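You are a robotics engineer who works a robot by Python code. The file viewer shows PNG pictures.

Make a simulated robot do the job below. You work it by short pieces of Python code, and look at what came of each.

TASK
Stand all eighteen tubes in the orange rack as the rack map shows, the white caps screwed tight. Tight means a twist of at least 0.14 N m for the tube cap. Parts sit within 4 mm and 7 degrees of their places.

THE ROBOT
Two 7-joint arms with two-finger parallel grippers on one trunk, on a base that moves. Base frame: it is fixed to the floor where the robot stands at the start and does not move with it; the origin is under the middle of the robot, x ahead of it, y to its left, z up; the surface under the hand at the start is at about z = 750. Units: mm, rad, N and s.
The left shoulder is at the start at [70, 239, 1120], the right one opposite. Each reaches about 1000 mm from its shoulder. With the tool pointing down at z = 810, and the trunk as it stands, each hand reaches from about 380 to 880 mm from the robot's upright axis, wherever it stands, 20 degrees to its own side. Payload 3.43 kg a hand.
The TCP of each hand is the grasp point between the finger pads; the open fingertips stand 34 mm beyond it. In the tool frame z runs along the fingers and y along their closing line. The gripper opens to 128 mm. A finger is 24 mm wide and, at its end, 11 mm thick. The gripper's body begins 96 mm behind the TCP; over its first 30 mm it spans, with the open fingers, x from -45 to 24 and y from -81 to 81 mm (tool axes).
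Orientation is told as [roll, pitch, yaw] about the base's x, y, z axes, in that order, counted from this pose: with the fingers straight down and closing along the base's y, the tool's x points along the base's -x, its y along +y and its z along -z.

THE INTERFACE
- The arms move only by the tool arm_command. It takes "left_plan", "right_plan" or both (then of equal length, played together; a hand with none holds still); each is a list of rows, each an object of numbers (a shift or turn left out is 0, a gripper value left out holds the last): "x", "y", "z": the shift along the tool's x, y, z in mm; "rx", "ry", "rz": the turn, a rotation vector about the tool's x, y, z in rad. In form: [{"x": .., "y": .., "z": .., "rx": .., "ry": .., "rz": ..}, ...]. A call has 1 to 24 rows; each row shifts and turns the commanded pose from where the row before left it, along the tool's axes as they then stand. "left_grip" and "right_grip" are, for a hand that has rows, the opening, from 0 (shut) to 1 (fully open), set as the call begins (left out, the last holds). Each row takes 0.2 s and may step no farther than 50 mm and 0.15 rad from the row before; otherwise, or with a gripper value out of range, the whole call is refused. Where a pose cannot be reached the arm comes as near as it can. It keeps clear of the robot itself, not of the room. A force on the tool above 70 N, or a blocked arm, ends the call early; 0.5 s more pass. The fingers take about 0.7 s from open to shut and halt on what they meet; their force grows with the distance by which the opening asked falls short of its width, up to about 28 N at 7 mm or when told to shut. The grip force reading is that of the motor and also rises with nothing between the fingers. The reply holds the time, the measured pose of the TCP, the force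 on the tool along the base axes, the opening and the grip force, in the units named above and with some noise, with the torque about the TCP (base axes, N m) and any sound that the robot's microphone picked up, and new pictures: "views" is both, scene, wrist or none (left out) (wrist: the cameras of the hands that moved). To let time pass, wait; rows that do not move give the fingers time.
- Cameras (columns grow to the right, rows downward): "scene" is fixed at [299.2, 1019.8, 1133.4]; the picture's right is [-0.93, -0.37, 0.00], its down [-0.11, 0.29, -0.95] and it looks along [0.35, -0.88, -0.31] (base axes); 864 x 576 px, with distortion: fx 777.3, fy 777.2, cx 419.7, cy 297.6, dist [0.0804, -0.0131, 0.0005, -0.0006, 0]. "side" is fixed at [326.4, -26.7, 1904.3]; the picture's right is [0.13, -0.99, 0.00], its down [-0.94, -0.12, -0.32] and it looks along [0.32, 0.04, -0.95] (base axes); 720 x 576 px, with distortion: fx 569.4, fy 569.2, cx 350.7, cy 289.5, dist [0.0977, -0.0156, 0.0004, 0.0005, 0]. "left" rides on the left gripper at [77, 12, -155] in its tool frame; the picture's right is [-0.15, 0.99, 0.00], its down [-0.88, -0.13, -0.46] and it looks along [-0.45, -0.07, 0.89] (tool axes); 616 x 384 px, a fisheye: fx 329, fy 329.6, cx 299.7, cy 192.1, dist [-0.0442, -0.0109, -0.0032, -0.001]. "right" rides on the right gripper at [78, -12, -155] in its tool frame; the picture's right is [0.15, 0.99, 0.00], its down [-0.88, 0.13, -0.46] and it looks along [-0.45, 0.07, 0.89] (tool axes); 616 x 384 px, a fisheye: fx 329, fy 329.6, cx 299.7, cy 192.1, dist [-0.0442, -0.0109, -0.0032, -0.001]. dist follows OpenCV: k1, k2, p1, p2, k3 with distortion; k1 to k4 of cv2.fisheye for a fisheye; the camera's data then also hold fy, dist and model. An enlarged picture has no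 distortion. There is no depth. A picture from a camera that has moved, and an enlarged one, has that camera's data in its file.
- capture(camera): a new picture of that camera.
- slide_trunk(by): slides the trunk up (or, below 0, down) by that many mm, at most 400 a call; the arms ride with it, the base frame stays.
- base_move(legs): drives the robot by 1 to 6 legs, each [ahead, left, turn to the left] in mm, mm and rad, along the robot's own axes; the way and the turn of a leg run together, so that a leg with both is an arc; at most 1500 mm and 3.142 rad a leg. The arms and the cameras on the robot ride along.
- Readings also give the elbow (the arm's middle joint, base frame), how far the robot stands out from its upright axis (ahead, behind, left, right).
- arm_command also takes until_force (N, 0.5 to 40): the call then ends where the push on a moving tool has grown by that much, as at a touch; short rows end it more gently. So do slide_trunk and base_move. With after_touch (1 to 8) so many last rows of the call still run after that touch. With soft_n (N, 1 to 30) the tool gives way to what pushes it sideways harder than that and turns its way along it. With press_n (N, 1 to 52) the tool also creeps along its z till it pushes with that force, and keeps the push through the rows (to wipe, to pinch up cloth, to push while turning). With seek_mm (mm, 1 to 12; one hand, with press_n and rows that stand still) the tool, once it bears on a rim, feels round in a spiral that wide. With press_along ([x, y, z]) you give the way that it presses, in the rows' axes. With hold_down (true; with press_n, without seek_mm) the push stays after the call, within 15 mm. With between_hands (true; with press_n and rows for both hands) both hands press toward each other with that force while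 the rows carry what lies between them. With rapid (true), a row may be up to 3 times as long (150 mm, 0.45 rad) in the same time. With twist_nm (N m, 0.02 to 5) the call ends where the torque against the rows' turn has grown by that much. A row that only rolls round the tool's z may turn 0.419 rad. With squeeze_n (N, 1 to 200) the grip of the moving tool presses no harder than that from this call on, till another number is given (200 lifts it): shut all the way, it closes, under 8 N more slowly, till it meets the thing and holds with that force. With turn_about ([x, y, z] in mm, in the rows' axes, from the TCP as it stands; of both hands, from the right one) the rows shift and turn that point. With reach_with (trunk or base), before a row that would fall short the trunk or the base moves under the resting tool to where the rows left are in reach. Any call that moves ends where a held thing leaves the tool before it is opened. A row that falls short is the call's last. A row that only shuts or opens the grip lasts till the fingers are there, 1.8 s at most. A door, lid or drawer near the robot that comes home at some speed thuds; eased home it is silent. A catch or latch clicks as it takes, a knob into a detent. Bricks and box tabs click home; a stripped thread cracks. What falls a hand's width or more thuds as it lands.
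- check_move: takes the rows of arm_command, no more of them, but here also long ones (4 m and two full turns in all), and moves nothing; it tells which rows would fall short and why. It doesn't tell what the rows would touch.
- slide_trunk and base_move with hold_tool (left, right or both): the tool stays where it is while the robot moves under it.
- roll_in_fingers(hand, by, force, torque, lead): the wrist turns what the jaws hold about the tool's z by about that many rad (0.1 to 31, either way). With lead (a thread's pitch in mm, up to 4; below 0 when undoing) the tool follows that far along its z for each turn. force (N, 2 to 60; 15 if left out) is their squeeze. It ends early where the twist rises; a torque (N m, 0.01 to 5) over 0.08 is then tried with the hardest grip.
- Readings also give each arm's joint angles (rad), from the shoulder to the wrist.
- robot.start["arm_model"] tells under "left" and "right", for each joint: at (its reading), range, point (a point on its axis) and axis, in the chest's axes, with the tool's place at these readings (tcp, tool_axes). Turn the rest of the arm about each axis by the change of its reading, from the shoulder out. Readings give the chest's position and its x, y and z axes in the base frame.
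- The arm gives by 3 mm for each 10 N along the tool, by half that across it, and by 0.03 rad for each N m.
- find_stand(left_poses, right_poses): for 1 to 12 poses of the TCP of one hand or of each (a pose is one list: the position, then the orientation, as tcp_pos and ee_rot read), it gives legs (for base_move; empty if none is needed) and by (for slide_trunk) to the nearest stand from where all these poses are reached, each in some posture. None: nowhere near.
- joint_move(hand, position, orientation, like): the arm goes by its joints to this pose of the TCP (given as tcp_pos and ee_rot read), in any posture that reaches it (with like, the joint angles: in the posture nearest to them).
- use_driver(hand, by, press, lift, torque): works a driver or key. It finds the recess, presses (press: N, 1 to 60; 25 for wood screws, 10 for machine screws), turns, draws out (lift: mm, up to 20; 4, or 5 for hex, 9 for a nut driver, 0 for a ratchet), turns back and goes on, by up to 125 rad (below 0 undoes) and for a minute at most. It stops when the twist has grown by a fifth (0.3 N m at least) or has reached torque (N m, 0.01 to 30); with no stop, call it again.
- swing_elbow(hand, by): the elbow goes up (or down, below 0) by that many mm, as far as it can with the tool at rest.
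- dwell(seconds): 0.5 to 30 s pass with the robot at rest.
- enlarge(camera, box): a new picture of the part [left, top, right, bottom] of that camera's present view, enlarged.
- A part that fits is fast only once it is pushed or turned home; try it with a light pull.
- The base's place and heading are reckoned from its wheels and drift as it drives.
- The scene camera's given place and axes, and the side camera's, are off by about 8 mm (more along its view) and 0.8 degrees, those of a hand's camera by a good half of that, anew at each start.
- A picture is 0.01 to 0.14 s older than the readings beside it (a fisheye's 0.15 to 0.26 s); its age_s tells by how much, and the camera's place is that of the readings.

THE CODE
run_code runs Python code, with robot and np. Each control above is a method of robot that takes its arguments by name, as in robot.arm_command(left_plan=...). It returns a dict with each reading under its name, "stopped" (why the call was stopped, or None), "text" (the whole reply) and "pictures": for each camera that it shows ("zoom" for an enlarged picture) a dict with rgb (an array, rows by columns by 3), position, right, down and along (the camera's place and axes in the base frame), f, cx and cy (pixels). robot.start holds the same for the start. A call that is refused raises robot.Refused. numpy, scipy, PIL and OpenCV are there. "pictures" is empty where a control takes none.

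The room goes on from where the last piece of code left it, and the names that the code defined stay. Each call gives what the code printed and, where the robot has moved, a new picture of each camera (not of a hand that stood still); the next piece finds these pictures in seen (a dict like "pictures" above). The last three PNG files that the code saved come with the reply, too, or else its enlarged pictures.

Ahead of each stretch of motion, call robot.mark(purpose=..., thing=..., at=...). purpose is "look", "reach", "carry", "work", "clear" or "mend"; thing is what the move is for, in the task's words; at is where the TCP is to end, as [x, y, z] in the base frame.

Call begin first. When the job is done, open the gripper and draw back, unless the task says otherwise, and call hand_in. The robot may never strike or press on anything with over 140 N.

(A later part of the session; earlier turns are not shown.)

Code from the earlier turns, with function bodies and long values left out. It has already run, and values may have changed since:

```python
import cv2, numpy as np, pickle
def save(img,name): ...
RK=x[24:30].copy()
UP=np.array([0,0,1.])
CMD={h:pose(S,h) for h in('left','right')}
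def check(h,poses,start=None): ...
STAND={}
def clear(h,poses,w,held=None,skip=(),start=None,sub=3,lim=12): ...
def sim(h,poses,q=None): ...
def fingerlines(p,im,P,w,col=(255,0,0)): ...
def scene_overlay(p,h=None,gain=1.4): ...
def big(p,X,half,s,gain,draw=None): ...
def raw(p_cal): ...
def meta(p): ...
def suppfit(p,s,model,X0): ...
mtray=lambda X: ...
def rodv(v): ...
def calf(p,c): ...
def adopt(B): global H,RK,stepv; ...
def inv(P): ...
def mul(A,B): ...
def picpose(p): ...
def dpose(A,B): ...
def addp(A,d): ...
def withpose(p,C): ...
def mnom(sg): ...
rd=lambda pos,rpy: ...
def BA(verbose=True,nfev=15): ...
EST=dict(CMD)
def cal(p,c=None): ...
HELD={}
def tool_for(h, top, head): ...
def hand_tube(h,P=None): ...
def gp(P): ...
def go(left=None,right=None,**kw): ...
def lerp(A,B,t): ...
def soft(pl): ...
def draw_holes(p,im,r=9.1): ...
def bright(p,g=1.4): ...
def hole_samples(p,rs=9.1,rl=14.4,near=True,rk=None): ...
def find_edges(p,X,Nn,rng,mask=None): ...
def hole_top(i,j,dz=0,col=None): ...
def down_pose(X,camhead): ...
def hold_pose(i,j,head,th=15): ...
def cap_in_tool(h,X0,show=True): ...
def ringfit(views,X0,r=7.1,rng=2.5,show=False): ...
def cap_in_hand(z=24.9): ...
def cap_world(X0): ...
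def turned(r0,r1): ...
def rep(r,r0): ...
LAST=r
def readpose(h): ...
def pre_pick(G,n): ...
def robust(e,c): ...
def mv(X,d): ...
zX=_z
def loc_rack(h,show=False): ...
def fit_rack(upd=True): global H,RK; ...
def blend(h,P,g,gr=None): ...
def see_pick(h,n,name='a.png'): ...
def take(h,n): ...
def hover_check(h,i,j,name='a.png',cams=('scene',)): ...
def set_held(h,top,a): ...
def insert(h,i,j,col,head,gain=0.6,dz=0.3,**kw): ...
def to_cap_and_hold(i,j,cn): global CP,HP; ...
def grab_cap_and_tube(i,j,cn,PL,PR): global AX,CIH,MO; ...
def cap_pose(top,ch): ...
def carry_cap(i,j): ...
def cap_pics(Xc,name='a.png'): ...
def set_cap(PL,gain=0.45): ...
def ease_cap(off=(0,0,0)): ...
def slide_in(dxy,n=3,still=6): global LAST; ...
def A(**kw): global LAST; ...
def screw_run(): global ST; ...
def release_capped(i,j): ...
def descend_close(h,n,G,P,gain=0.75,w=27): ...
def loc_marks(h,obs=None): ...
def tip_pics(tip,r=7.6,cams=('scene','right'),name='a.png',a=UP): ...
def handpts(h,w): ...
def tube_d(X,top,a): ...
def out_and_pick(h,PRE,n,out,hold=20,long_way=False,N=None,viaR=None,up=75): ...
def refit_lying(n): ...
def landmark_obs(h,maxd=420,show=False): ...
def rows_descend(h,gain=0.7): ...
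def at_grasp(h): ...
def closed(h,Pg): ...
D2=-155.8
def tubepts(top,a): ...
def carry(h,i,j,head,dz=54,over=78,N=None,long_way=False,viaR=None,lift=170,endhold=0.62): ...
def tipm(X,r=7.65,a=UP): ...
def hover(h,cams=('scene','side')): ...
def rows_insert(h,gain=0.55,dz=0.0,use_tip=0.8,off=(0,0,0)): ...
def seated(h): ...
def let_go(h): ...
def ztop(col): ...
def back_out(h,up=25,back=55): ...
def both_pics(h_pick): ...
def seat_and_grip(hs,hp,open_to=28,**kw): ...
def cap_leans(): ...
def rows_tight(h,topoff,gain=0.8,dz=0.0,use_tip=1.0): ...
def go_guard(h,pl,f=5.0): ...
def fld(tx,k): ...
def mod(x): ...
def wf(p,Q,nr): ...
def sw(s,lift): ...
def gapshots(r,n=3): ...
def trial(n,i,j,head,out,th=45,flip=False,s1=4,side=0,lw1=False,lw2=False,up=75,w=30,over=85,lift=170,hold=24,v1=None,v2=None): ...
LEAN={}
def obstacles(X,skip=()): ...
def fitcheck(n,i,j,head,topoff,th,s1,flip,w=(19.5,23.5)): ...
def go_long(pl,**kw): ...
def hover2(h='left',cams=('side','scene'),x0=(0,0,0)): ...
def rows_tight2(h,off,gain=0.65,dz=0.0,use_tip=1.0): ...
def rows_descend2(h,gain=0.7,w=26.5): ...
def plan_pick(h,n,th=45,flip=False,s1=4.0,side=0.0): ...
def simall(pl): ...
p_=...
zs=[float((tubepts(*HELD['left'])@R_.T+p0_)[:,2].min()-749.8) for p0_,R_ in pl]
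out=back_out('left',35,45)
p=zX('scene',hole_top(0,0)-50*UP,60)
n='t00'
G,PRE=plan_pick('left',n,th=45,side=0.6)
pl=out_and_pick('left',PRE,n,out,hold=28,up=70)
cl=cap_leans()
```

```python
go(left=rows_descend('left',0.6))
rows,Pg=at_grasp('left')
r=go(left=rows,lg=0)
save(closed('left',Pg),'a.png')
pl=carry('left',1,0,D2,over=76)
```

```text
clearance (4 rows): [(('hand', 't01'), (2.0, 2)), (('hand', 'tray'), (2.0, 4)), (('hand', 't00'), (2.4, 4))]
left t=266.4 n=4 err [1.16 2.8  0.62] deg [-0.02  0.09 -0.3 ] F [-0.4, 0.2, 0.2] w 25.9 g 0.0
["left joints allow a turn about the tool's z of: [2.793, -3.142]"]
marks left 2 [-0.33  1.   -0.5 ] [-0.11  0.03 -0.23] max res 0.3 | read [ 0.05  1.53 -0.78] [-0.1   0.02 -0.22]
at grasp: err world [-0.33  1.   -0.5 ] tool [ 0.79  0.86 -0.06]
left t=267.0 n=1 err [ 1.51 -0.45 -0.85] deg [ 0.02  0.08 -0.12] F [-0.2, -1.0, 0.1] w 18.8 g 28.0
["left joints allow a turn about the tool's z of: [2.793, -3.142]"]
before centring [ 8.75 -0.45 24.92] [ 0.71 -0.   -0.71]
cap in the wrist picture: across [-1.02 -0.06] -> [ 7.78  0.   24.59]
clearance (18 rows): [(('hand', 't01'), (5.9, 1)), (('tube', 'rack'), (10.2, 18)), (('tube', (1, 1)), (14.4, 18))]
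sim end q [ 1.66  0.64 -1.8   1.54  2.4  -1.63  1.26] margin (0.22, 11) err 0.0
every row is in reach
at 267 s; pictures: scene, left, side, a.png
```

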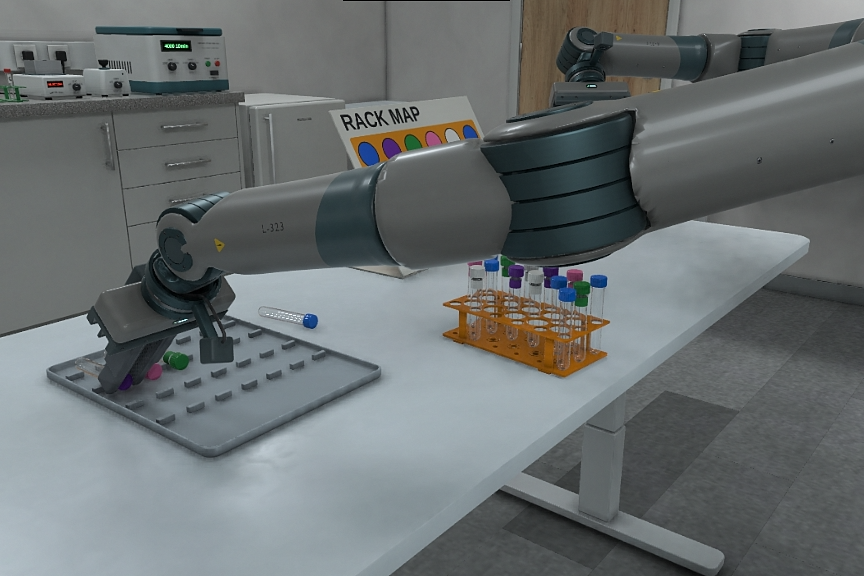

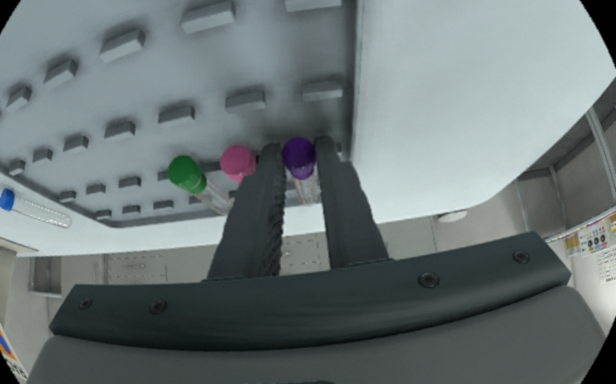

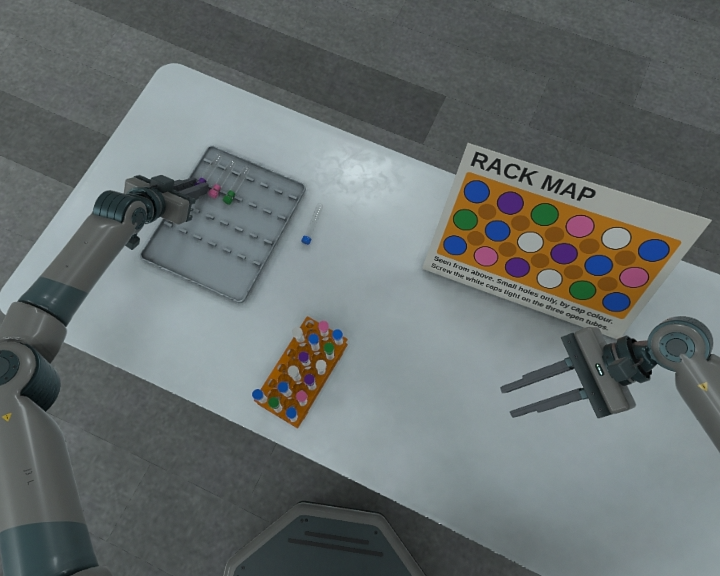

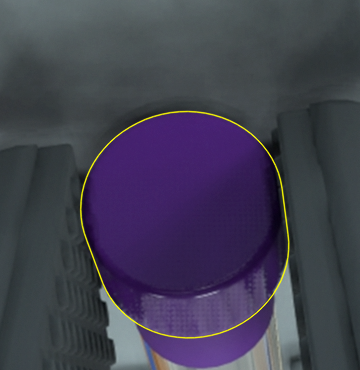

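```python
robot.mark(purpose='carry',thing='purple tube',at=(pl[-1][0]-54*UP).round(0).tolist())
go(left=pl); hover('left')
```

```text
left t=271.1 n=18 err [ 1.74 -0.23 -2.67] deg [-0.09 -0.3   0.07] F [0.4, 0.0, 0.2] w 18.8 g 27.2
["left joints allow a turn about the tool's z of: [4.538, -2.094]"]
rack shift ('side',) [-0.04 -0.14] deg 0.12 n 172 med 0.21
loc left [ 1.88 -0.31 -3.16] [-0.03 -0.19  0.05] n 16 med 0.12 | read [ 2.24 -0.12 -3.62] [-0.03 -0.28  0.06]
top - hole [ 1.93 -0.25] tip - hole: model [ 2.23 -0.3 ] seen [ 1.25 -1.8 ] in-hand shift [-1.51 -0.96]
at 271 s; pictures: scene, left, side, hov.png
```

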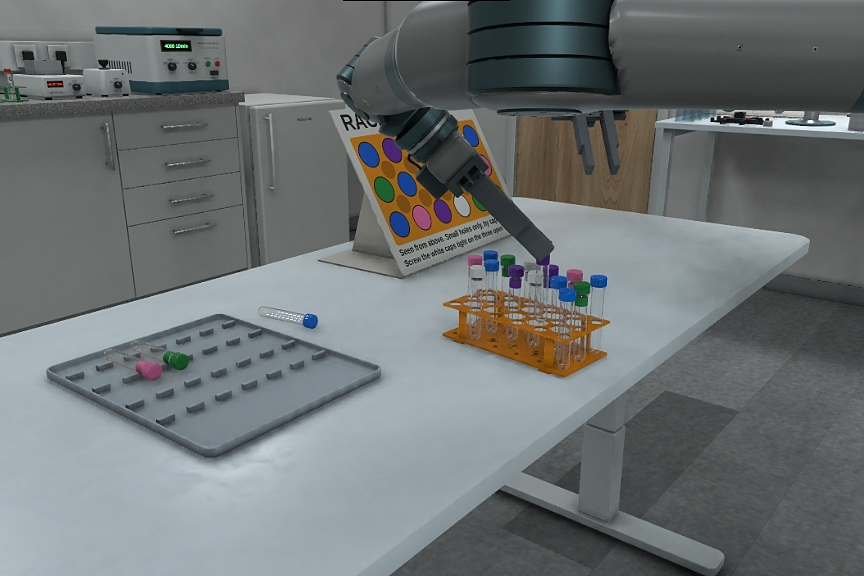

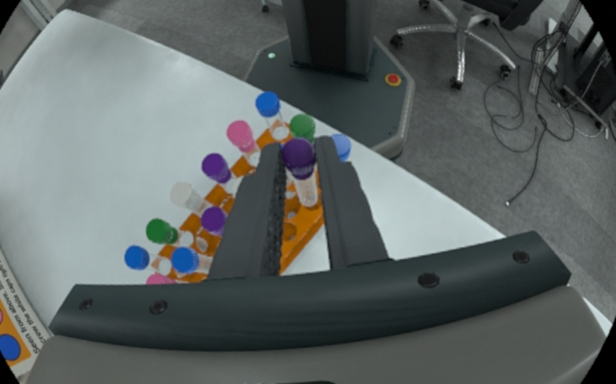

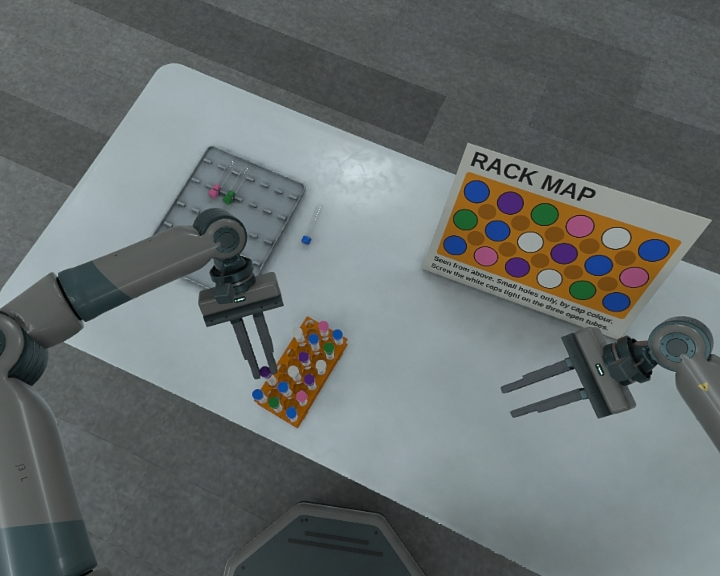

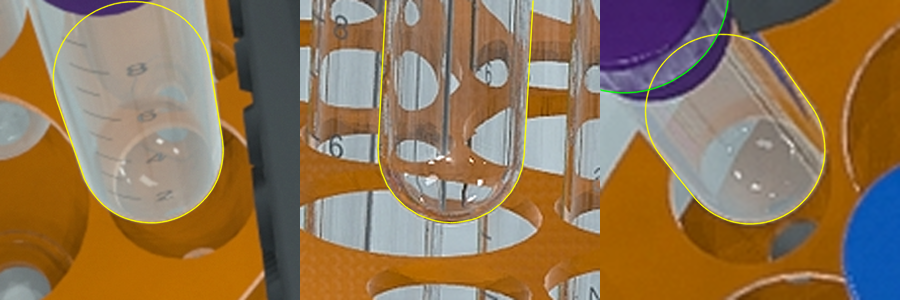

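```python
go(left=rows_insert('left',gain=0.7,use_tip=1.0,dz=0.6)); seated('left')
robot.mark(purpose='clear',thing='purple tube',at=CMD['left'][0].round(0).tolist())
r=go(left=[CMD['left']],lg=26.3); let_go('left')
out=back_out('left',35,45)
trial('t02',2,0,D2,out,th=45,side=-0.6,w=26.3,over=76)
p=zX('scene',hole_top(1,0)-50*UP,60); save(bright(p,1.3),'b.png')
```

```text
clearance (7 rows): [(('hand', (0, 0)), (3.7, 6)), (('hand', (1, 1)), (4.2, 6))]
left t=273.1 n=7 err [-0.23 -0.28  3.26] deg [-0.12  0.21  0.01] F [-0.4, -0.1, 0.5] w 18.8 g 27.7
["left joints allow a turn about the tool's z of: [4.538, -2.094]"]
rack shift ('side',) [-0.24 -0.07] deg 0.09 n 150 med 0.22
loc left [-0.72 -0.31  0.82] [-0.06  0.14  0.06] n 7 med 0.15 | read [-0.78 -0.1   0.86] [-0.08  0.2   0.06]
top - seat [-0.56 -0.36  1.48] F [-0.4, -0.1, 0.5] T [-0.02, -0.01, 0.02]
left t=273.6 n=1 err [ 0.69 -0.28  1.22] deg [-0.06  0.19 -0.04] F [0.4, -0.7, 0.1] w 25.9 g 0.0
["left joints allow a turn about the tool's z of: [4.538, -2.094]"]
clearance (16 rows): [(('hand', (1, 0)), (3.1, 1)), (('hand', (0, 0)), (6.9, 1)), (('hand', (1, 1)), (7.3, 1)), (('hand', (2, 1)), (11.7, 1))]
sim end q [ 1.4   0.71 -1.71  1.15  1.35 -0.53  0.29] margin (0.34, 2) err 0.0
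before centring [ 9.45  0.6  25.8 ] [ 0.71 -0.   -0.71]
clearance (17 rows): [(('hand', 't01'), (5.6, 1)), (('tube', 'rack'), (10.2, 17)), (('tube', (2, 1)), (14.4, 16))]
sim end q [ 1.65  0.56 -1.8   1.39  2.41 -1.67  1.21] margin (0.21, 10) err 0.0
clearance (1 rows): [(('hand', (2, 1)), (6.0, 1)), (('hand', (1, 0)), (6.5, 1))]
at 274 s; pictures: scene, left, side, b.png
```

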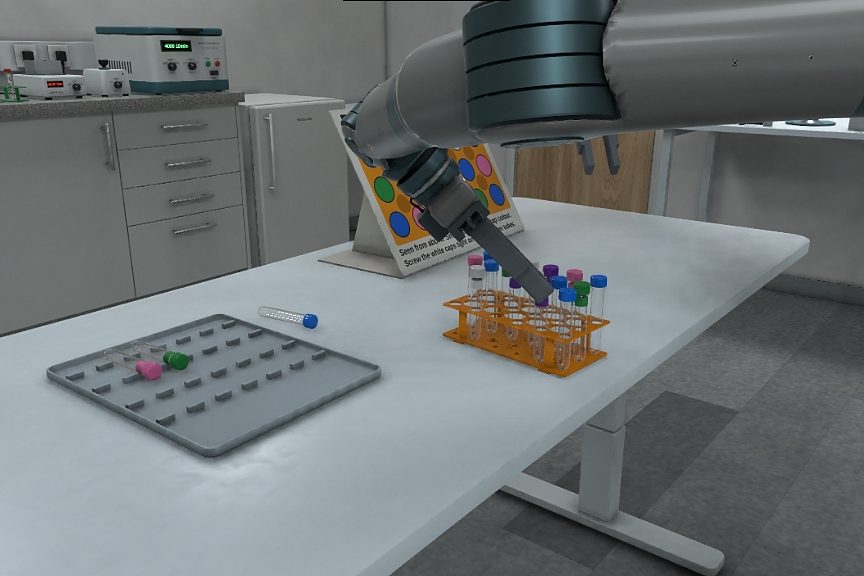

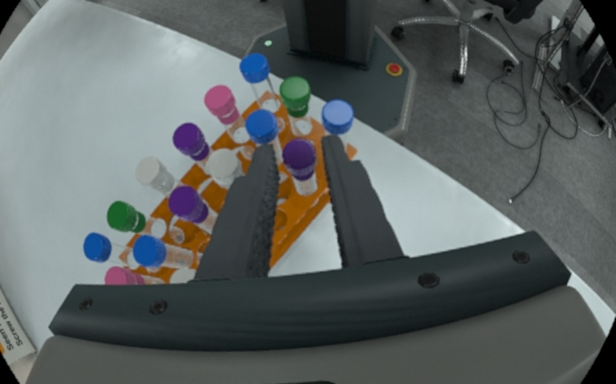

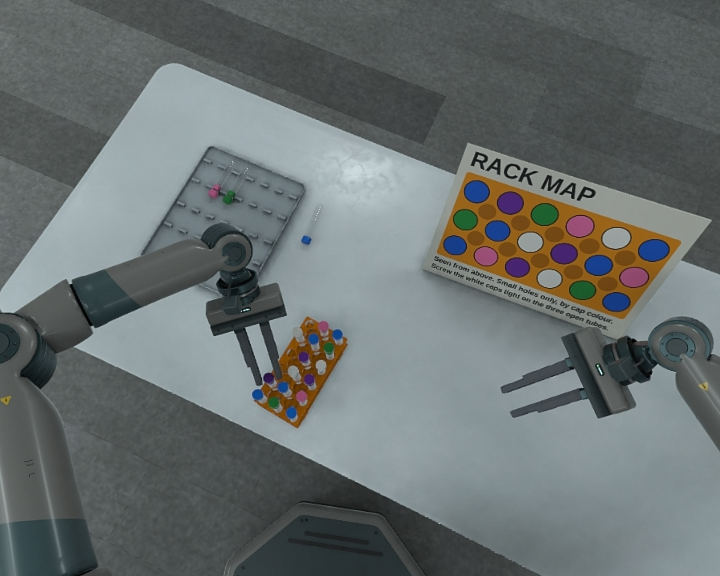

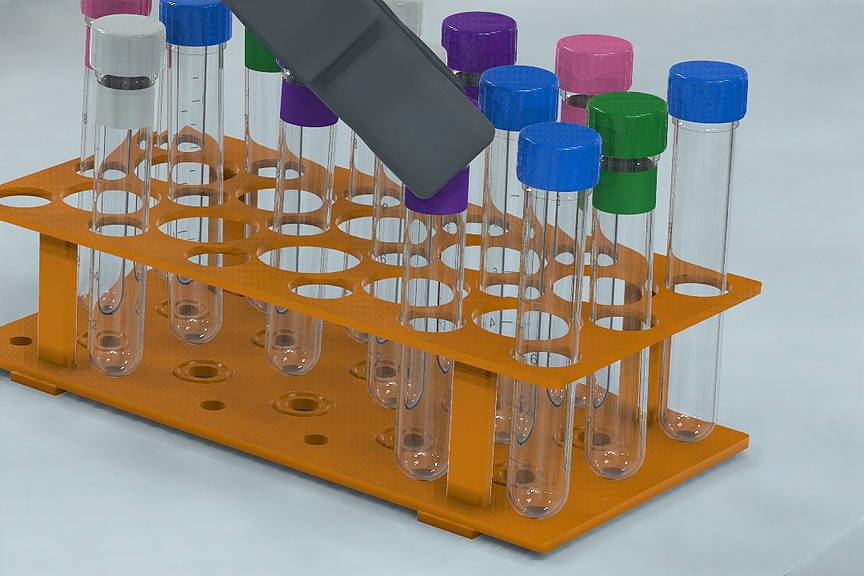

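```python
RY=np.degrees(RK[3])
STAND[2,0]='green'
for th,head in ((56,RY+180),(58,RY+180),(58,RY+186)):
    print('---',th,head); trial('t01',3,0,head,out,th=th,w=26.3,over=76); fitcheck('t01',3,0,head,0,th,4,False,w=(19.5,31))
STAND.pop((2,0))
```

```text
--- 56 157.8218457582417
clearance (17 rows): [(('hand', (2, 0)), (-5.3, 1)), (('hand', (1, 0)), (3.1, 1)), (('hand', (0, 0)), (7.0, 1)), (('hand', (1, 1)), (7.3, 1)), (('hand', (2, 1)), (11.7, 1)), (('hand', 't02'), (11.9, 17))]
sim end q [ 1.34  0.78 -1.73  1.15  1.27 -0.27  0.32] margin (0.35, 2) err 0.0
before centring [ 7.94 -0.   26.43] [ 0.56  0.   -0.83]
clearance (17 rows): [(('hand', 't02'), (5.0, 1)), (('tube', 'rack'), (10.2, 17)), (('tube', (4, 0)), (12.3, 14))]
sim end q [ 1.83  0.24 -2.05  1.3   2.25 -1.77  0.53] margin (0.14, 12) err 0.0
clearance (1 rows): [(('hand', (4, 0)), (1.8, 1)), (('hand', (3, 1)), (3.8, 1)), (('hand', (4, 1)), (6.3, 1))]
157.8218457582417 0 56 4 [{(4, 0): 2.0, (3, 1): 3.6, (4, 1): 6.1}, {(4, 0): 6.5, (3, 1): -2.2, (4, 1): 3.0}] pick {'table': 6.1, 'tray': 2.0, 't02': -0.5}
--- 58 157.8218457582417
clearance (18 rows): [(('hand', (2, 0)), (-5.2, 1)), (('hand', (1, 0)), (3.1, 1)), (('hand', (0, 0)), (6.6, 1)), (('hand', (1, 1)), (7.0, 1)), (('hand', (2, 1)), (11.7, 1)), (('hand', 't02'), (11.9, 18))]
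sim end q [ 1.33  0.79 -1.74  1.16  1.17 -0.22  0.42] margin (0.35, 2) err 0.0
before centring [ 7.67 -0.   26.58] [ 0.53  0.   -0.85]
clearance (17 rows): [(('hand', 't02'), (5.0, 1)), (('tube', 'rack'), (10.2, 17)), (('tube', (4, 0)), (12.3, 14))]
sim end q [ 1.84  0.26 -2.04  1.33  2.23 -1.74  0.55] margin (0.17, 12) err 0.0
clearance (1 rows): [(('hand', (4, 0)), (2.4, 1)), (('hand', (3, 1)), (3.8, 1)), (('hand', (4, 1)), (6.9, 1))]
157.8218457582417 0 58 4 [{(4, 0): 2.6, (3, 1): 3.6, (4, 1): 6.8}, {(4, 0): 6.9, (3, 1): -2.2, (4, 1): 3.7}] pick {'table': 6.1, 'tray': 2.0, 't02': -0.5}
--- 58 163.8218457582417
clearance (18 rows): [(('hand', (2, 0)), (-5.2, 1)), (('hand', (1, 0)), (3.1, 1)), (('hand', (0, 0)), (6.6, 1)), (('hand', (1, 1)), (7.0, 1)), (('hand', (2, 1)), (11.7, 1)), (('hand', 't02'), (11.9, 18))]
sim end q [ 1.33  0.79 -1.74  1.16  1.17 -0.22  0.42] margin (0.35, 2) err 0.0
before centring [ 7.67 -0.   26.58] [ 0.53  0.   -0.85]
clearance (17 rows): [(('hand', 't02'), (5.0, 1)), (('tube', 'rack'), (10.2, 17)), (('tube', (4, 0)), (12.2, 14))]
sim end q [ 1.83  0.28 -2.02  1.33  2.25 -1.73  0.63] margin (0.18, 12) err 0.0
clearance (1 rows): [(('hand', (4, 0)), (1.2, 1)), (('hand', (3, 1)), (3.4, 1)), (('hand', (4, 1)), (7.7, 1))]
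163.8218457582417 0 58 4 [{(4, 0): 1.4, (3, 1): 3.2}, {(4, 0): 5.4, (3, 1): -2.6, (4, 1): 3.2}] pick {'table': 6.1, 'tray': 2.0, 't02': -0.5}
at 274 s; pictures: none, as the robot has not moved
```

```python
n='t02'; G,PRE=plan_pick('left',n,th=45,side=-0.6)
pl=out_and_pick('left',PRE,n,out,hold=28,up=70); clear('left',pl,26); sim('left',pl+[G]); print(check('left',pl+[G]))
robot.mark(purpose='reach',thing='green tube',at=G[0].round(0).tolist())
go(left=pl)
EST['left']=loc_marks('left'); see_pick('left',n)
fit_rack(); cl=cap_leans(); LEAN.update(cl)
```

```text
clearance (16 rows): [(('hand', (1, 0)), (3.0, 1)), (('hand', (0, 0)), (6.9, 1)), (('hand', (1, 1)), (7.3, 1)), (('hand', (2, 1)), (11.8, 1))]
sim end q [ 1.4   0.71 -1.71  1.15  1.35 -0.53  0.29] margin (0.33, 2) err 0.0
every row is in reach
left t=277.2 n=16 err [-1.73  0.46  0.66] deg [ 0.03 -0.04  0.3 ] F [0.1, 1.0, 0.2] w 25.9 g 0.1
["left joints allow a turn about the tool's z of: [3.316, -2.793]"]
marks left 3 [-2.75  0.5   1.82] [-0.04 -0.04  0.26] max res 0.7 | read [-2.23 -0.13  0.25] [-0.03 -0.04  0.28]
tube top in tool [15.5   0.83 53.39]
rack shift ('side',) [-0.01 -0.13] deg 0.11 n 167 med 0.23
cap offsets (along rack, to left): {(4, 0): [-2.2, 0.9], (2, 1): [-0.7, 2.6], (4, 2): [1.9, 1.8], (0, 2): [2.3, -1.2], (1, 2): [2.1, -1.4], (5, 2): [-2.5, 1.0], (2, 2): [1.1, 2.5], (3, 2): [0.4, -2.4], (0, 1): [1.7, 2.2], (3, 1): [-2.4, -0.7], (4, 1): [2.1, 1.5], (1, 1): [-0.8, 2.6], (5, 1): [-1.5, -1.8], (0, 0): [-0.6, 0.9], (1, 0): [0.5, 0.3]}
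at 277 s; pictures: scene, left, side, a.png, leans.png
```

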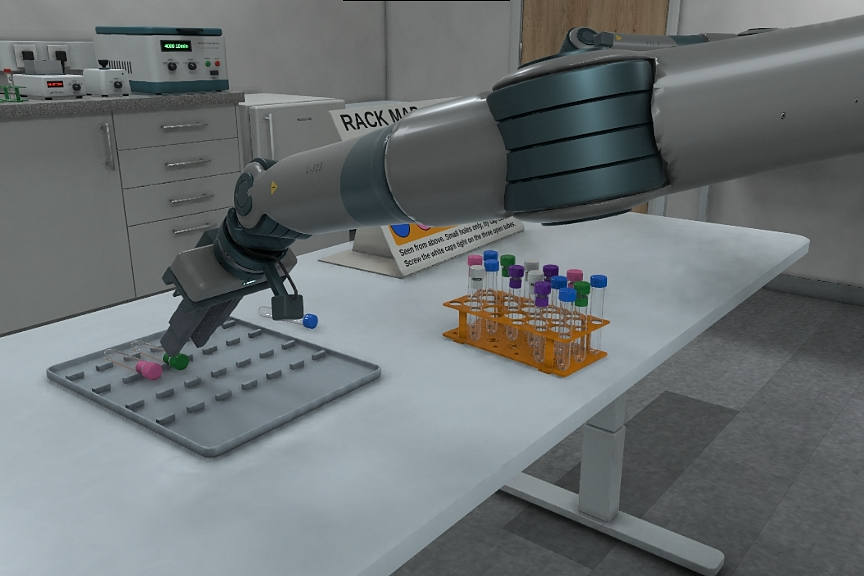

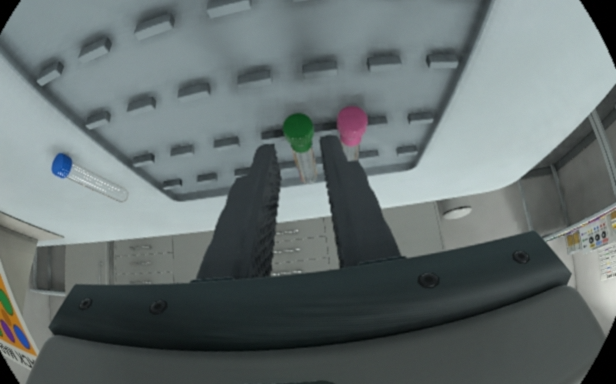

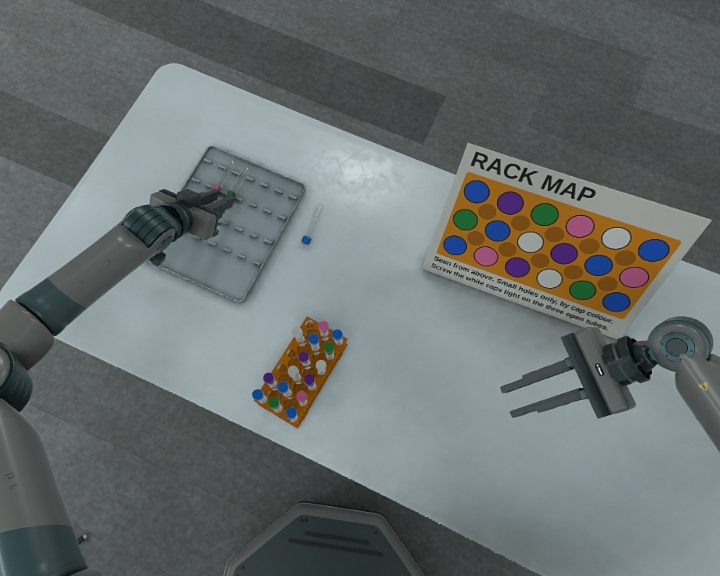

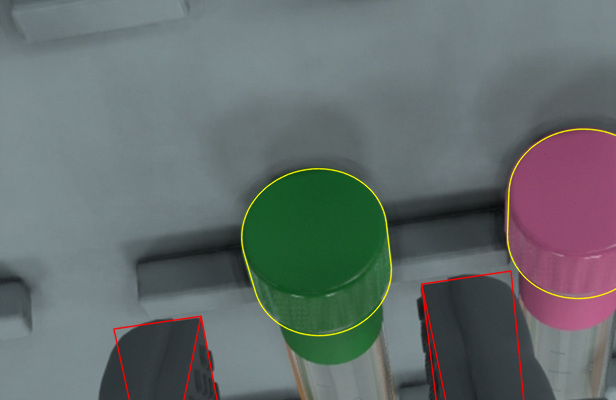

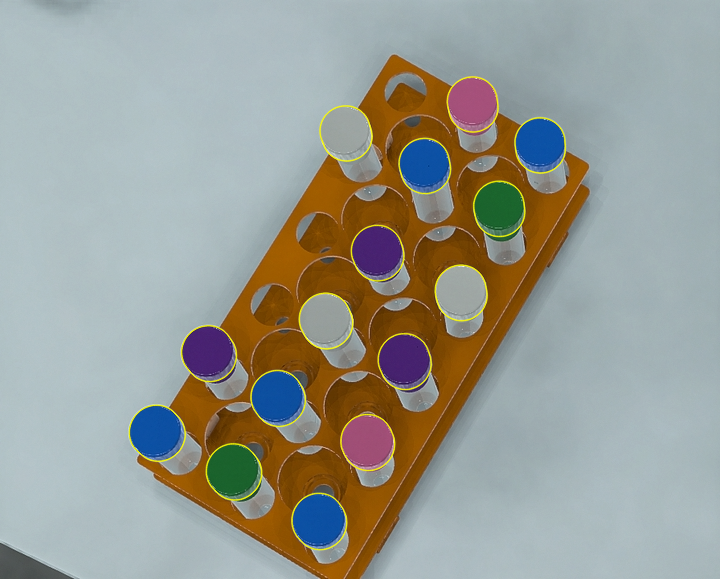

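```python
go(left=rows_descend('left',0.6))
rows,Pg=at_grasp('left')
r=go(left=rows,lg=0)
save(closed('left',Pg),'a.png')
pl=carry('left',2,0,D2,over=76)
```

```text
clearance (4 rows): [(('hand', 'tray'), (2.0, 4)), (('hand', 't01'), (2.2, 4)), (('hand', 't02'), (2.3, 2))]
left t=278.7 n=4 err [0.1  0.35 0.51] deg [ 0.07  0.24 -0.26] F [0.5, -0.6, 0.0] w 25.9 g 0.1
["left joints allow a turn about the tool's z of: [3.316, -2.793]"]
marks left 2 [-0.11  0.6  -0.53] [-0.   0.2 -0.2] max res 0.6 | read [-0.11 -0.55 -0.71] [ 0.   0.2 -0.2]
at grasp: err world [-0.11  0.6  -0.53] tool [0.57 0.54 0.19]
left t=279.2 n=1 err [ 0.55 -0.42  0.45] deg [ 0.26 -0.35 -0.17] F [-0.5, 0.1, -0.5] w 19.0 g 27.9
["left joints allow a turn about the tool's z of: [3.316, -2.793]"]
before centring [ 8.81  0.57 25.12] [ 0.71 -0.   -0.71]
cap in the wrist picture: across [-0.11 -0.16] -> [ 8.7   0.   25.08]
clearance (17 rows): [(('hand', 't01'), (5.4, 1)), (('tube', 'rack'), (10.2, 17)), (('tube', (2, 1)), (14.2, 16))]
sim end q [ 1.65  0.56 -1.8   1.4   2.41 -1.67  1.21] margin (0.21, 11) err 0.0
every row is in reach
at 279 s; pictures: scene, left, side, a.png
```

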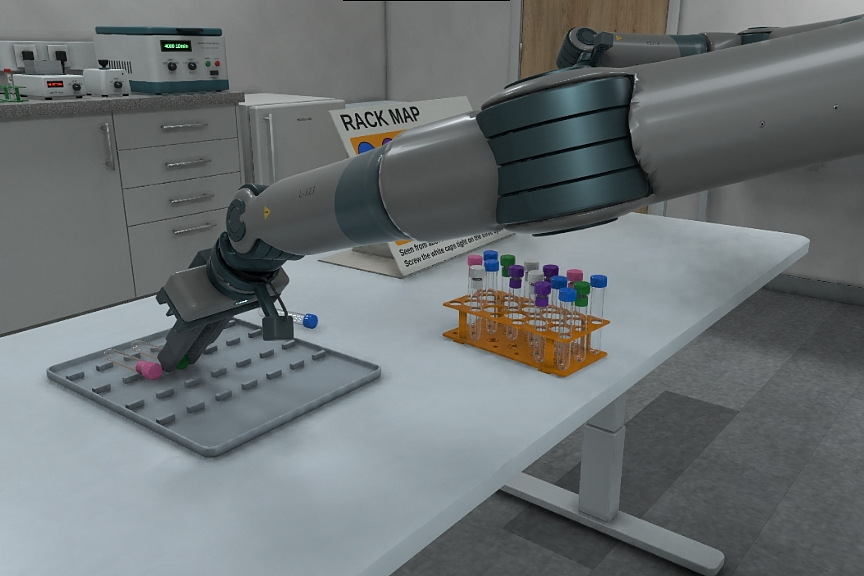

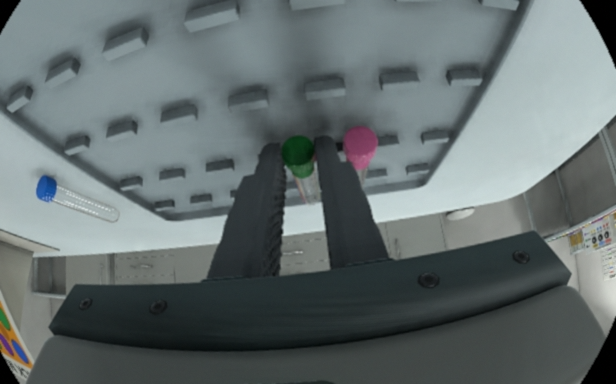

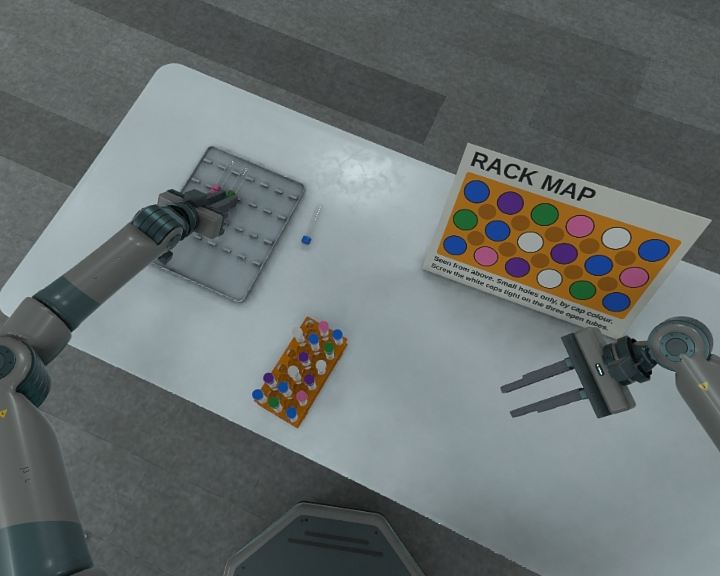

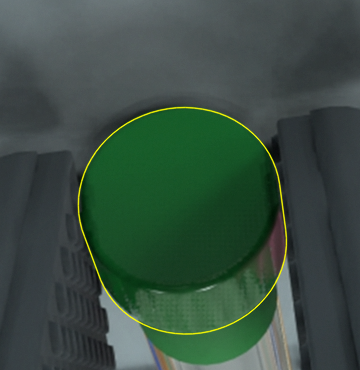

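```python
robot.mark(purpose='carry',thing='green tube',at=(pl[-1][0]-54*UP).round(0).tolist())
go(left=pl); hover('left')
```

```text
left t=283.1 n=17 err [-0.57  0.51 -0.39] deg [ 0.11 -0.13  0.17] F [0.1, -0.3, 0.4] w 19.0 g 28.4
["left joints allow a turn about the tool's z of: [4.363, -2.094]"]
rack shift ('side',) [-0.23 -0.12] deg 0.04 n 138 med 0.21
loc left [-0.74 -0.99 -1.38] [ 0.1  -0.08  0.16] n 26 med 0.14 | read [-0.79 -0.38 -1.68] [ 0.19 -0.11  0.17]
top - hole [-0.57 -1.01] tip - hole: model [-0.45 -0.85] seen [-1.48 -0.69] in-hand shift [-0.88  0.57]
at 283 s; pictures: scene, left, side, hov.png
```

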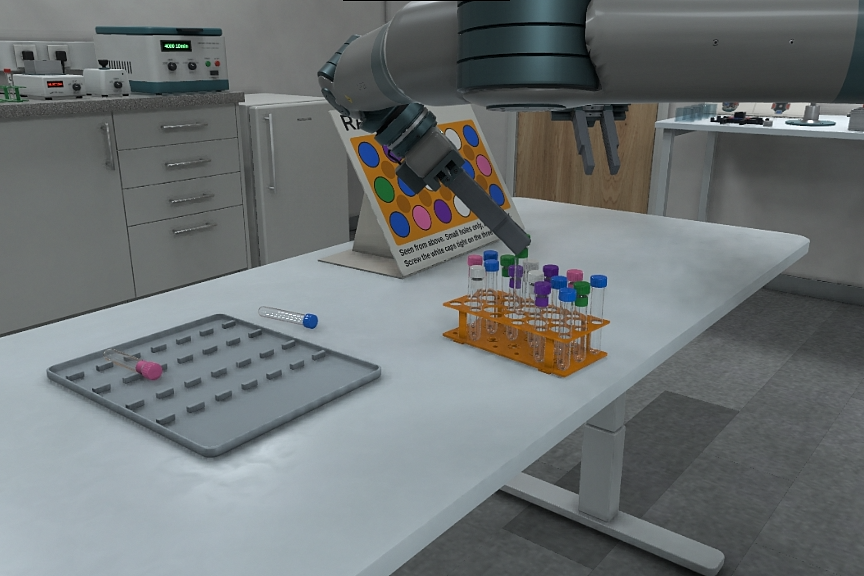

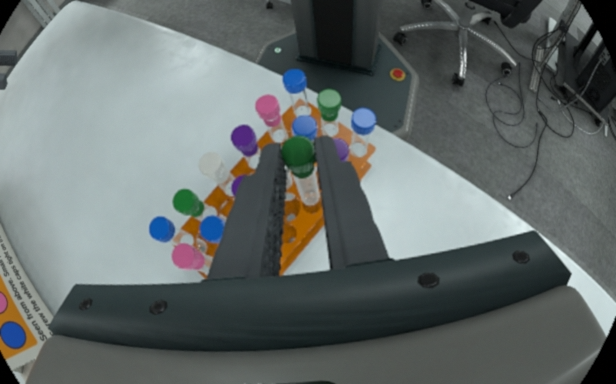

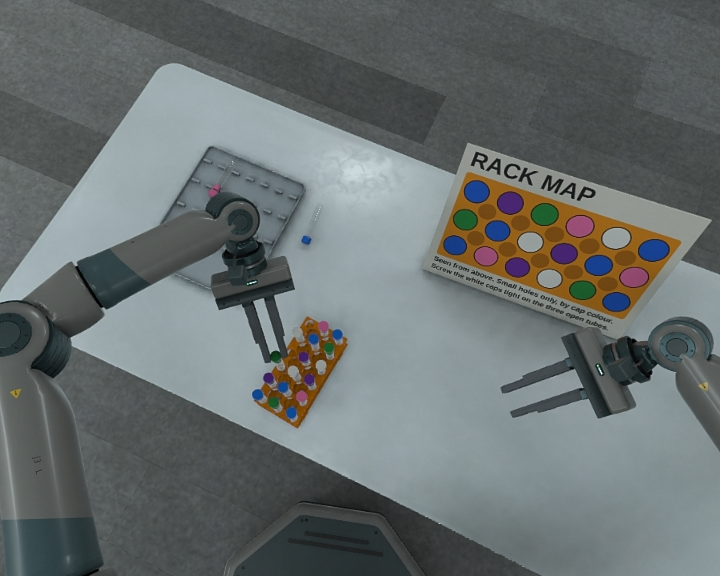

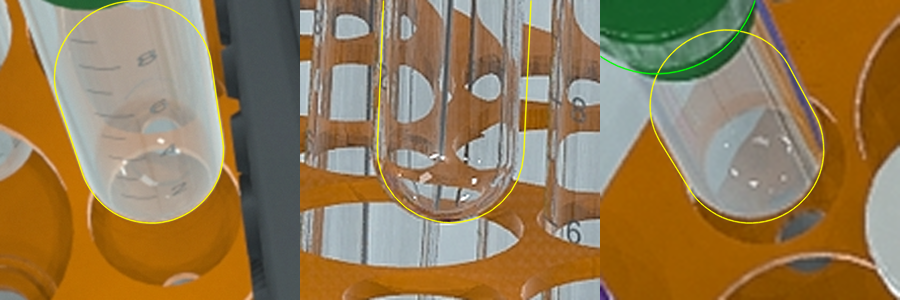

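```python
go(left=rows_insert('left',gain=0.6,use_tip=0.85,dz=0.2)); seated('left')
robot.mark(purpose='clear',thing='green tube',at=CMD['left'][0].round(0).tolist())
r=go(left=[CMD['left']],lg=28); let_go('left')
out=back_out('left',35,45); RY=np.degrees(RK[3])
trial('t01',3,0,RY+180,out,th=57,w=28,over=76)
p=zX('scene',hole_top(2,0)-50*UP,60); save(bright(p,1.3),'b.png')
```

```text
clearance (7 rows): [(('hand', (1, 0)), (4.6, 6)), (('hand', (2, 1)), (4.7, 6))]
left t=284.7 n=7 err [-1.09  1.33  0.62] deg [ 0.06 -0.22 -0.2 ] F [-0.6, -0.3, 0.2] w 19.0 g 28.2
["left joints allow a turn about the tool's z of: [4.363, -2.094]"]
rack shift ('side',) [ 0.09 -0.02] deg -0.02 n 110 med 0.23
loc left [-0.18  0.08 -0.15] [ 0.03 -0.19 -0.07] n 9 med 0.11 | read [-0.31  0.3  -0.18] [ 0.05 -0.27 -0.08]
top - seat [-0.38  0.03 -0.03] F [-0.6, -0.3, 0.2] T [-0.01, 0.0, 0.02]
left t=285.3 n=1 err [0.27 2.9  0.26] deg [ 0.01 -0.05 -0.  ] F [-0.8, -0.6, -0.1] w 27.8 g 0.1
["left joints allow a turn about the tool's z of: [4.363, -2.094]"]
clearance (17 rows): [(('hand', (2, 0)), (4.0, 1)), (('hand', (1, 0)), (7.2, 1)), (('hand', (2, 1)), (7.4, 1)), (('hand', (3, 1)), (11.7, 1))]
sim end q [ 1.34  0.78 -1.73  1.16  1.22 -0.24  0.37] margin (0.31, 1) err 0.0
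before centring [ 7.8  -0.   26.51] [ 0.54 -0.   -0.84]
clearance (17 rows): [(('tube', 'rack'), (10.2, 17)), (('tube', (4, 0)), (12.2, 14))]
sim end q [ 1.84  0.25 -2.05  1.32  2.24 -1.75  0.54] margin (0.15, 12) err 0.0
clearance (1 rows): [(('hand', (4, 0)), (2.3, 1)), (('hand', (3, 1)), (3.9, 1)), (('hand', (4, 1)), (6.7, 1))]
at 285 s; pictures: scene, left, side, b.png
```

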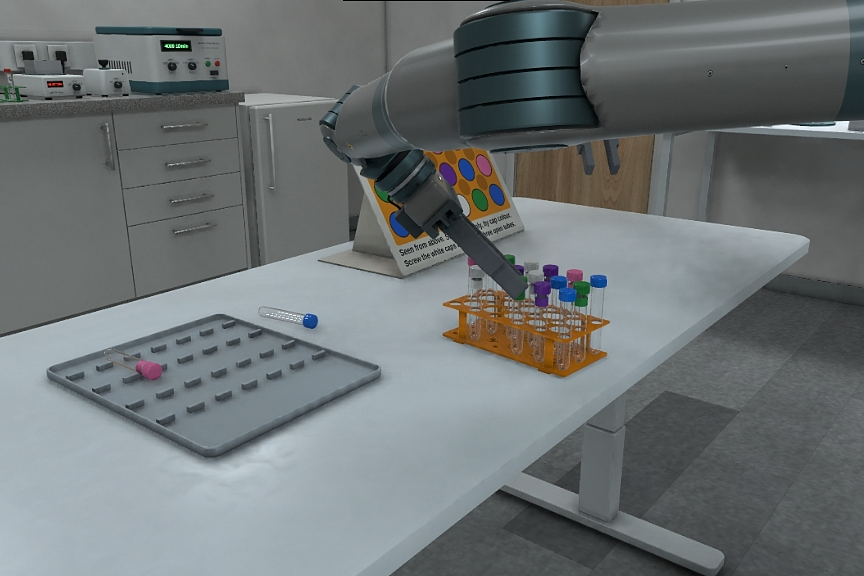

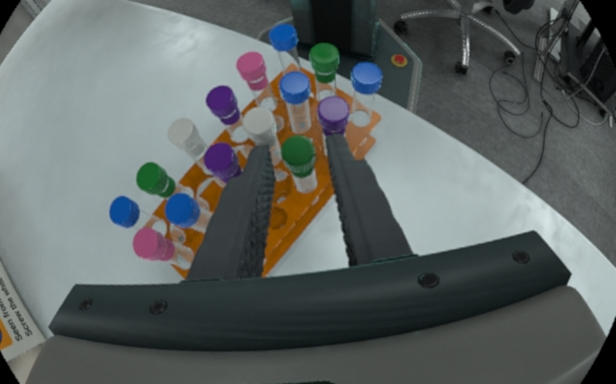

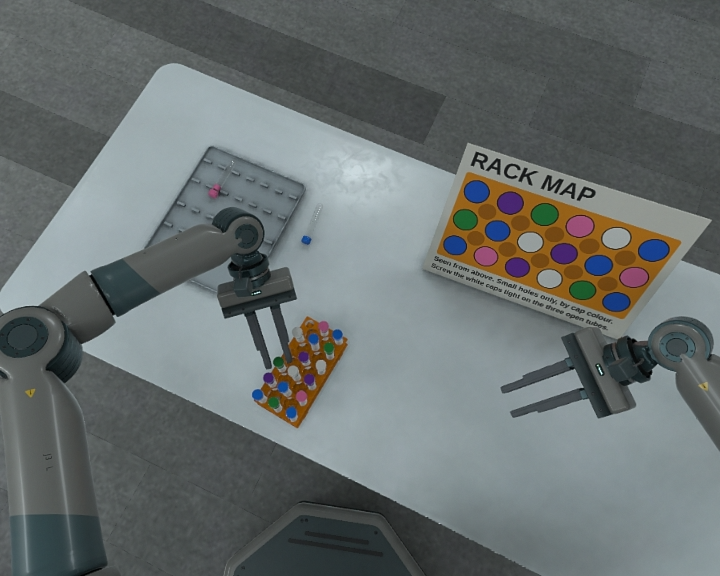

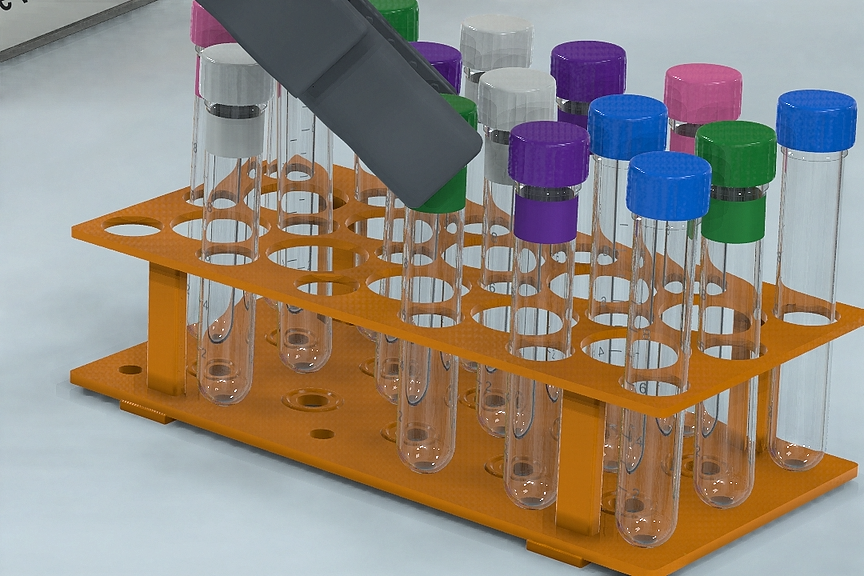

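```python
n='t01'; G,PRE=plan_pick('left',n,th=57)
pl=out_and_pick('left',PRE,n,out,hold=28,up=70); clear('left',pl,28); sim('left',pl+[G]); print(check('left',pl+[G]))
robot.mark(purpose='reach',thing='pink tube',at=G[0].round(0).tolist())
go(left=pl)
EST['left']=loc_marks('left'); see_pick('left',n)
fit_rack(); cl=cap_leans(); LEAN.update(cl)
```

```text
clearance (17 rows): [(('hand', (2, 0)), (4.0, 1)), (('hand', (1, 0)), (7.3, 1)), (('hand', (2, 1)), (7.4, 1)), (('hand', (3, 1)), (11.7, 1))]
sim end q [ 1.34  0.78 -1.74  1.16  1.22 -0.24  0.37] margin (0.3, 1) err 0.0
every row is in reach
left t=289.2 n=17 err [0.93 3.12 1.17] deg [ 0.31  0.02 -0.06] F [-0.3, -0.8, 0.2] w 27.8 g 0.1
["left joints allow a turn about the tool's z of: [6.283, -5.061]"]
marks left 1 [1.59 1.43 1.4 ] [ 0.22  0.02 -0.1 ] max res 0.6 | read [1.16 1.63 0.15] [ 0.22  0.02 -0.1 ]
tube top in tool [21.17 -1.94 48.83]
rack shift ('side',) [-0.13 -0.14] deg 0.05 n 126 med 0.22
cap offsets (along rack, to left): {(4, 0): [-2.3, 0.8], (2, 1): [-0.6, 2.6], (4, 2): [1.9, 2.0], (0, 2): [2.5, -1.1], (1, 2): [2.3, -1.4], (5, 2): [-2.4, 1.1], (2, 2): [1.4, 2.6], (3, 2): [0.5, -2.4], (0, 1): [1.9, 2.2], (3, 1): [-2.4, -0.6], (4, 1): [2.2, 1.6], (1, 1): [-0.6, 2.7], (5, 1): [-1.5, -1.9], (0, 0): [-0.8, 0.9], (1, 0): [0.5, 0.4], (2, 0): [0.3, 0.6]}
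at 289 s; pictures: scene, left, side, a.png, leans.png
```

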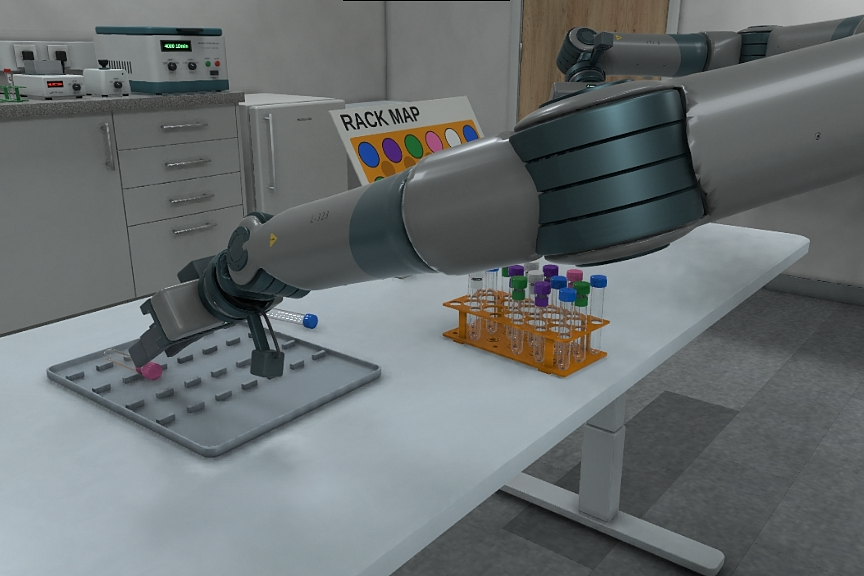

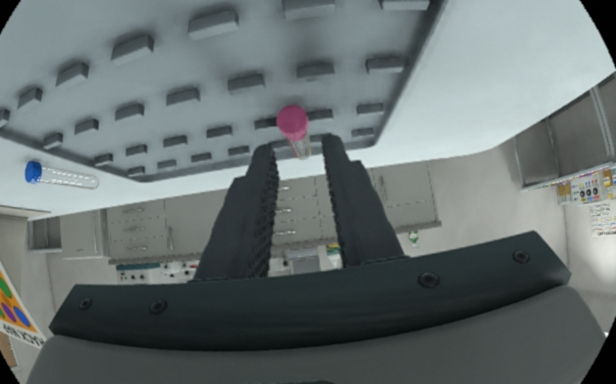

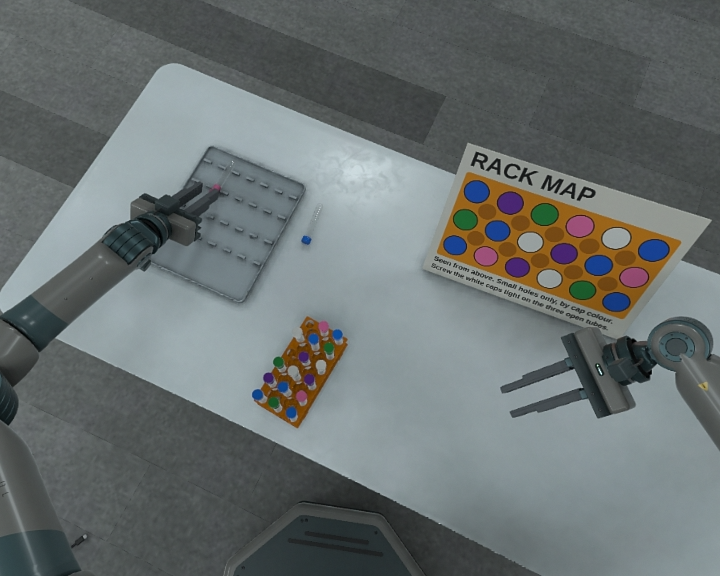

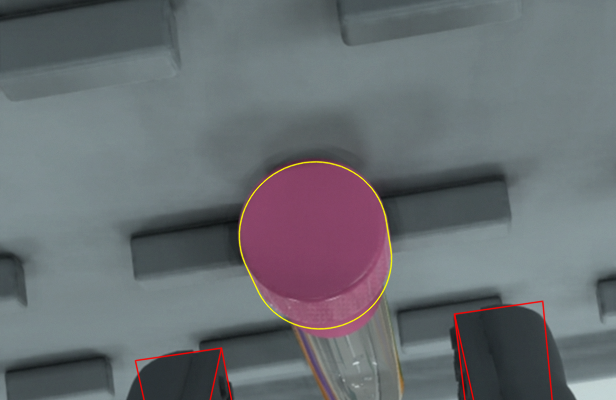

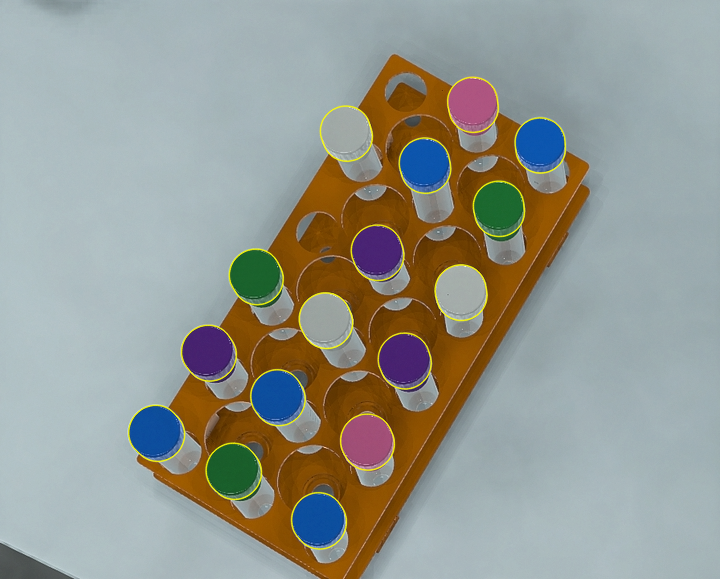

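```python
go(left=rows_descend('left',0.65))
rows,Pg=at_grasp('left')
r=go(left=rows,lg=13.0)
save(closed('left',Pg),'a.png')
RY=np.degrees(RK[3])
pl=carry('left',3,0,RY+179,over=78)
```

```text
clearance (4 rows): [(('hand', 'tray'), (2.0, 4)), (('hand', 't01'), (3.6, 2))]
left t=290.5 n=4 err [ 1.95  3.21 -0.18] deg [-0.25 -0.05 -0.36] F [0.2, -0.5, -0.3] w 27.8 g 0.0
["left joints allow a turn about the tool's z of: [6.283, -5.061]"]
marks left 1 [ 1.36  1.32 -0.96] [-0.23  0.   -0.28] max res 0.6 | read [ 1.2   1.87 -2.28] [-0.23  0.01 -0.28]
at grasp: err world [ 1.36  1.32 -0.96] tool [0.28 1.66 1.3 ]
left t=292.2 n=1 err [-0.25  0.71 -1.18] deg [-0.19  0.17  0.38] F [0.4, -0.6, 0.3] w 19.2 g 21.9
["left joints allow a turn about the tool's z of: [6.283, -5.061]"]
before centring [ 6.67 -0.07 26.12] [ 0.54  0.   -0.84]
cap in the wrist picture: across [-0.62 -0.09] -> [ 6.08  0.   25.91]
clearance (17 rows): [(('tube', 'rack'), (10.2, 17)), (('tube', (4, 0)), (12.4, 14))]
sim end q [ 1.84  0.25 -2.05  1.33  2.23 -1.75  0.53] margin (0.15, 12) err 0.0
every row is in reach
at 292 s; pictures: scene, left, side, a.png
```

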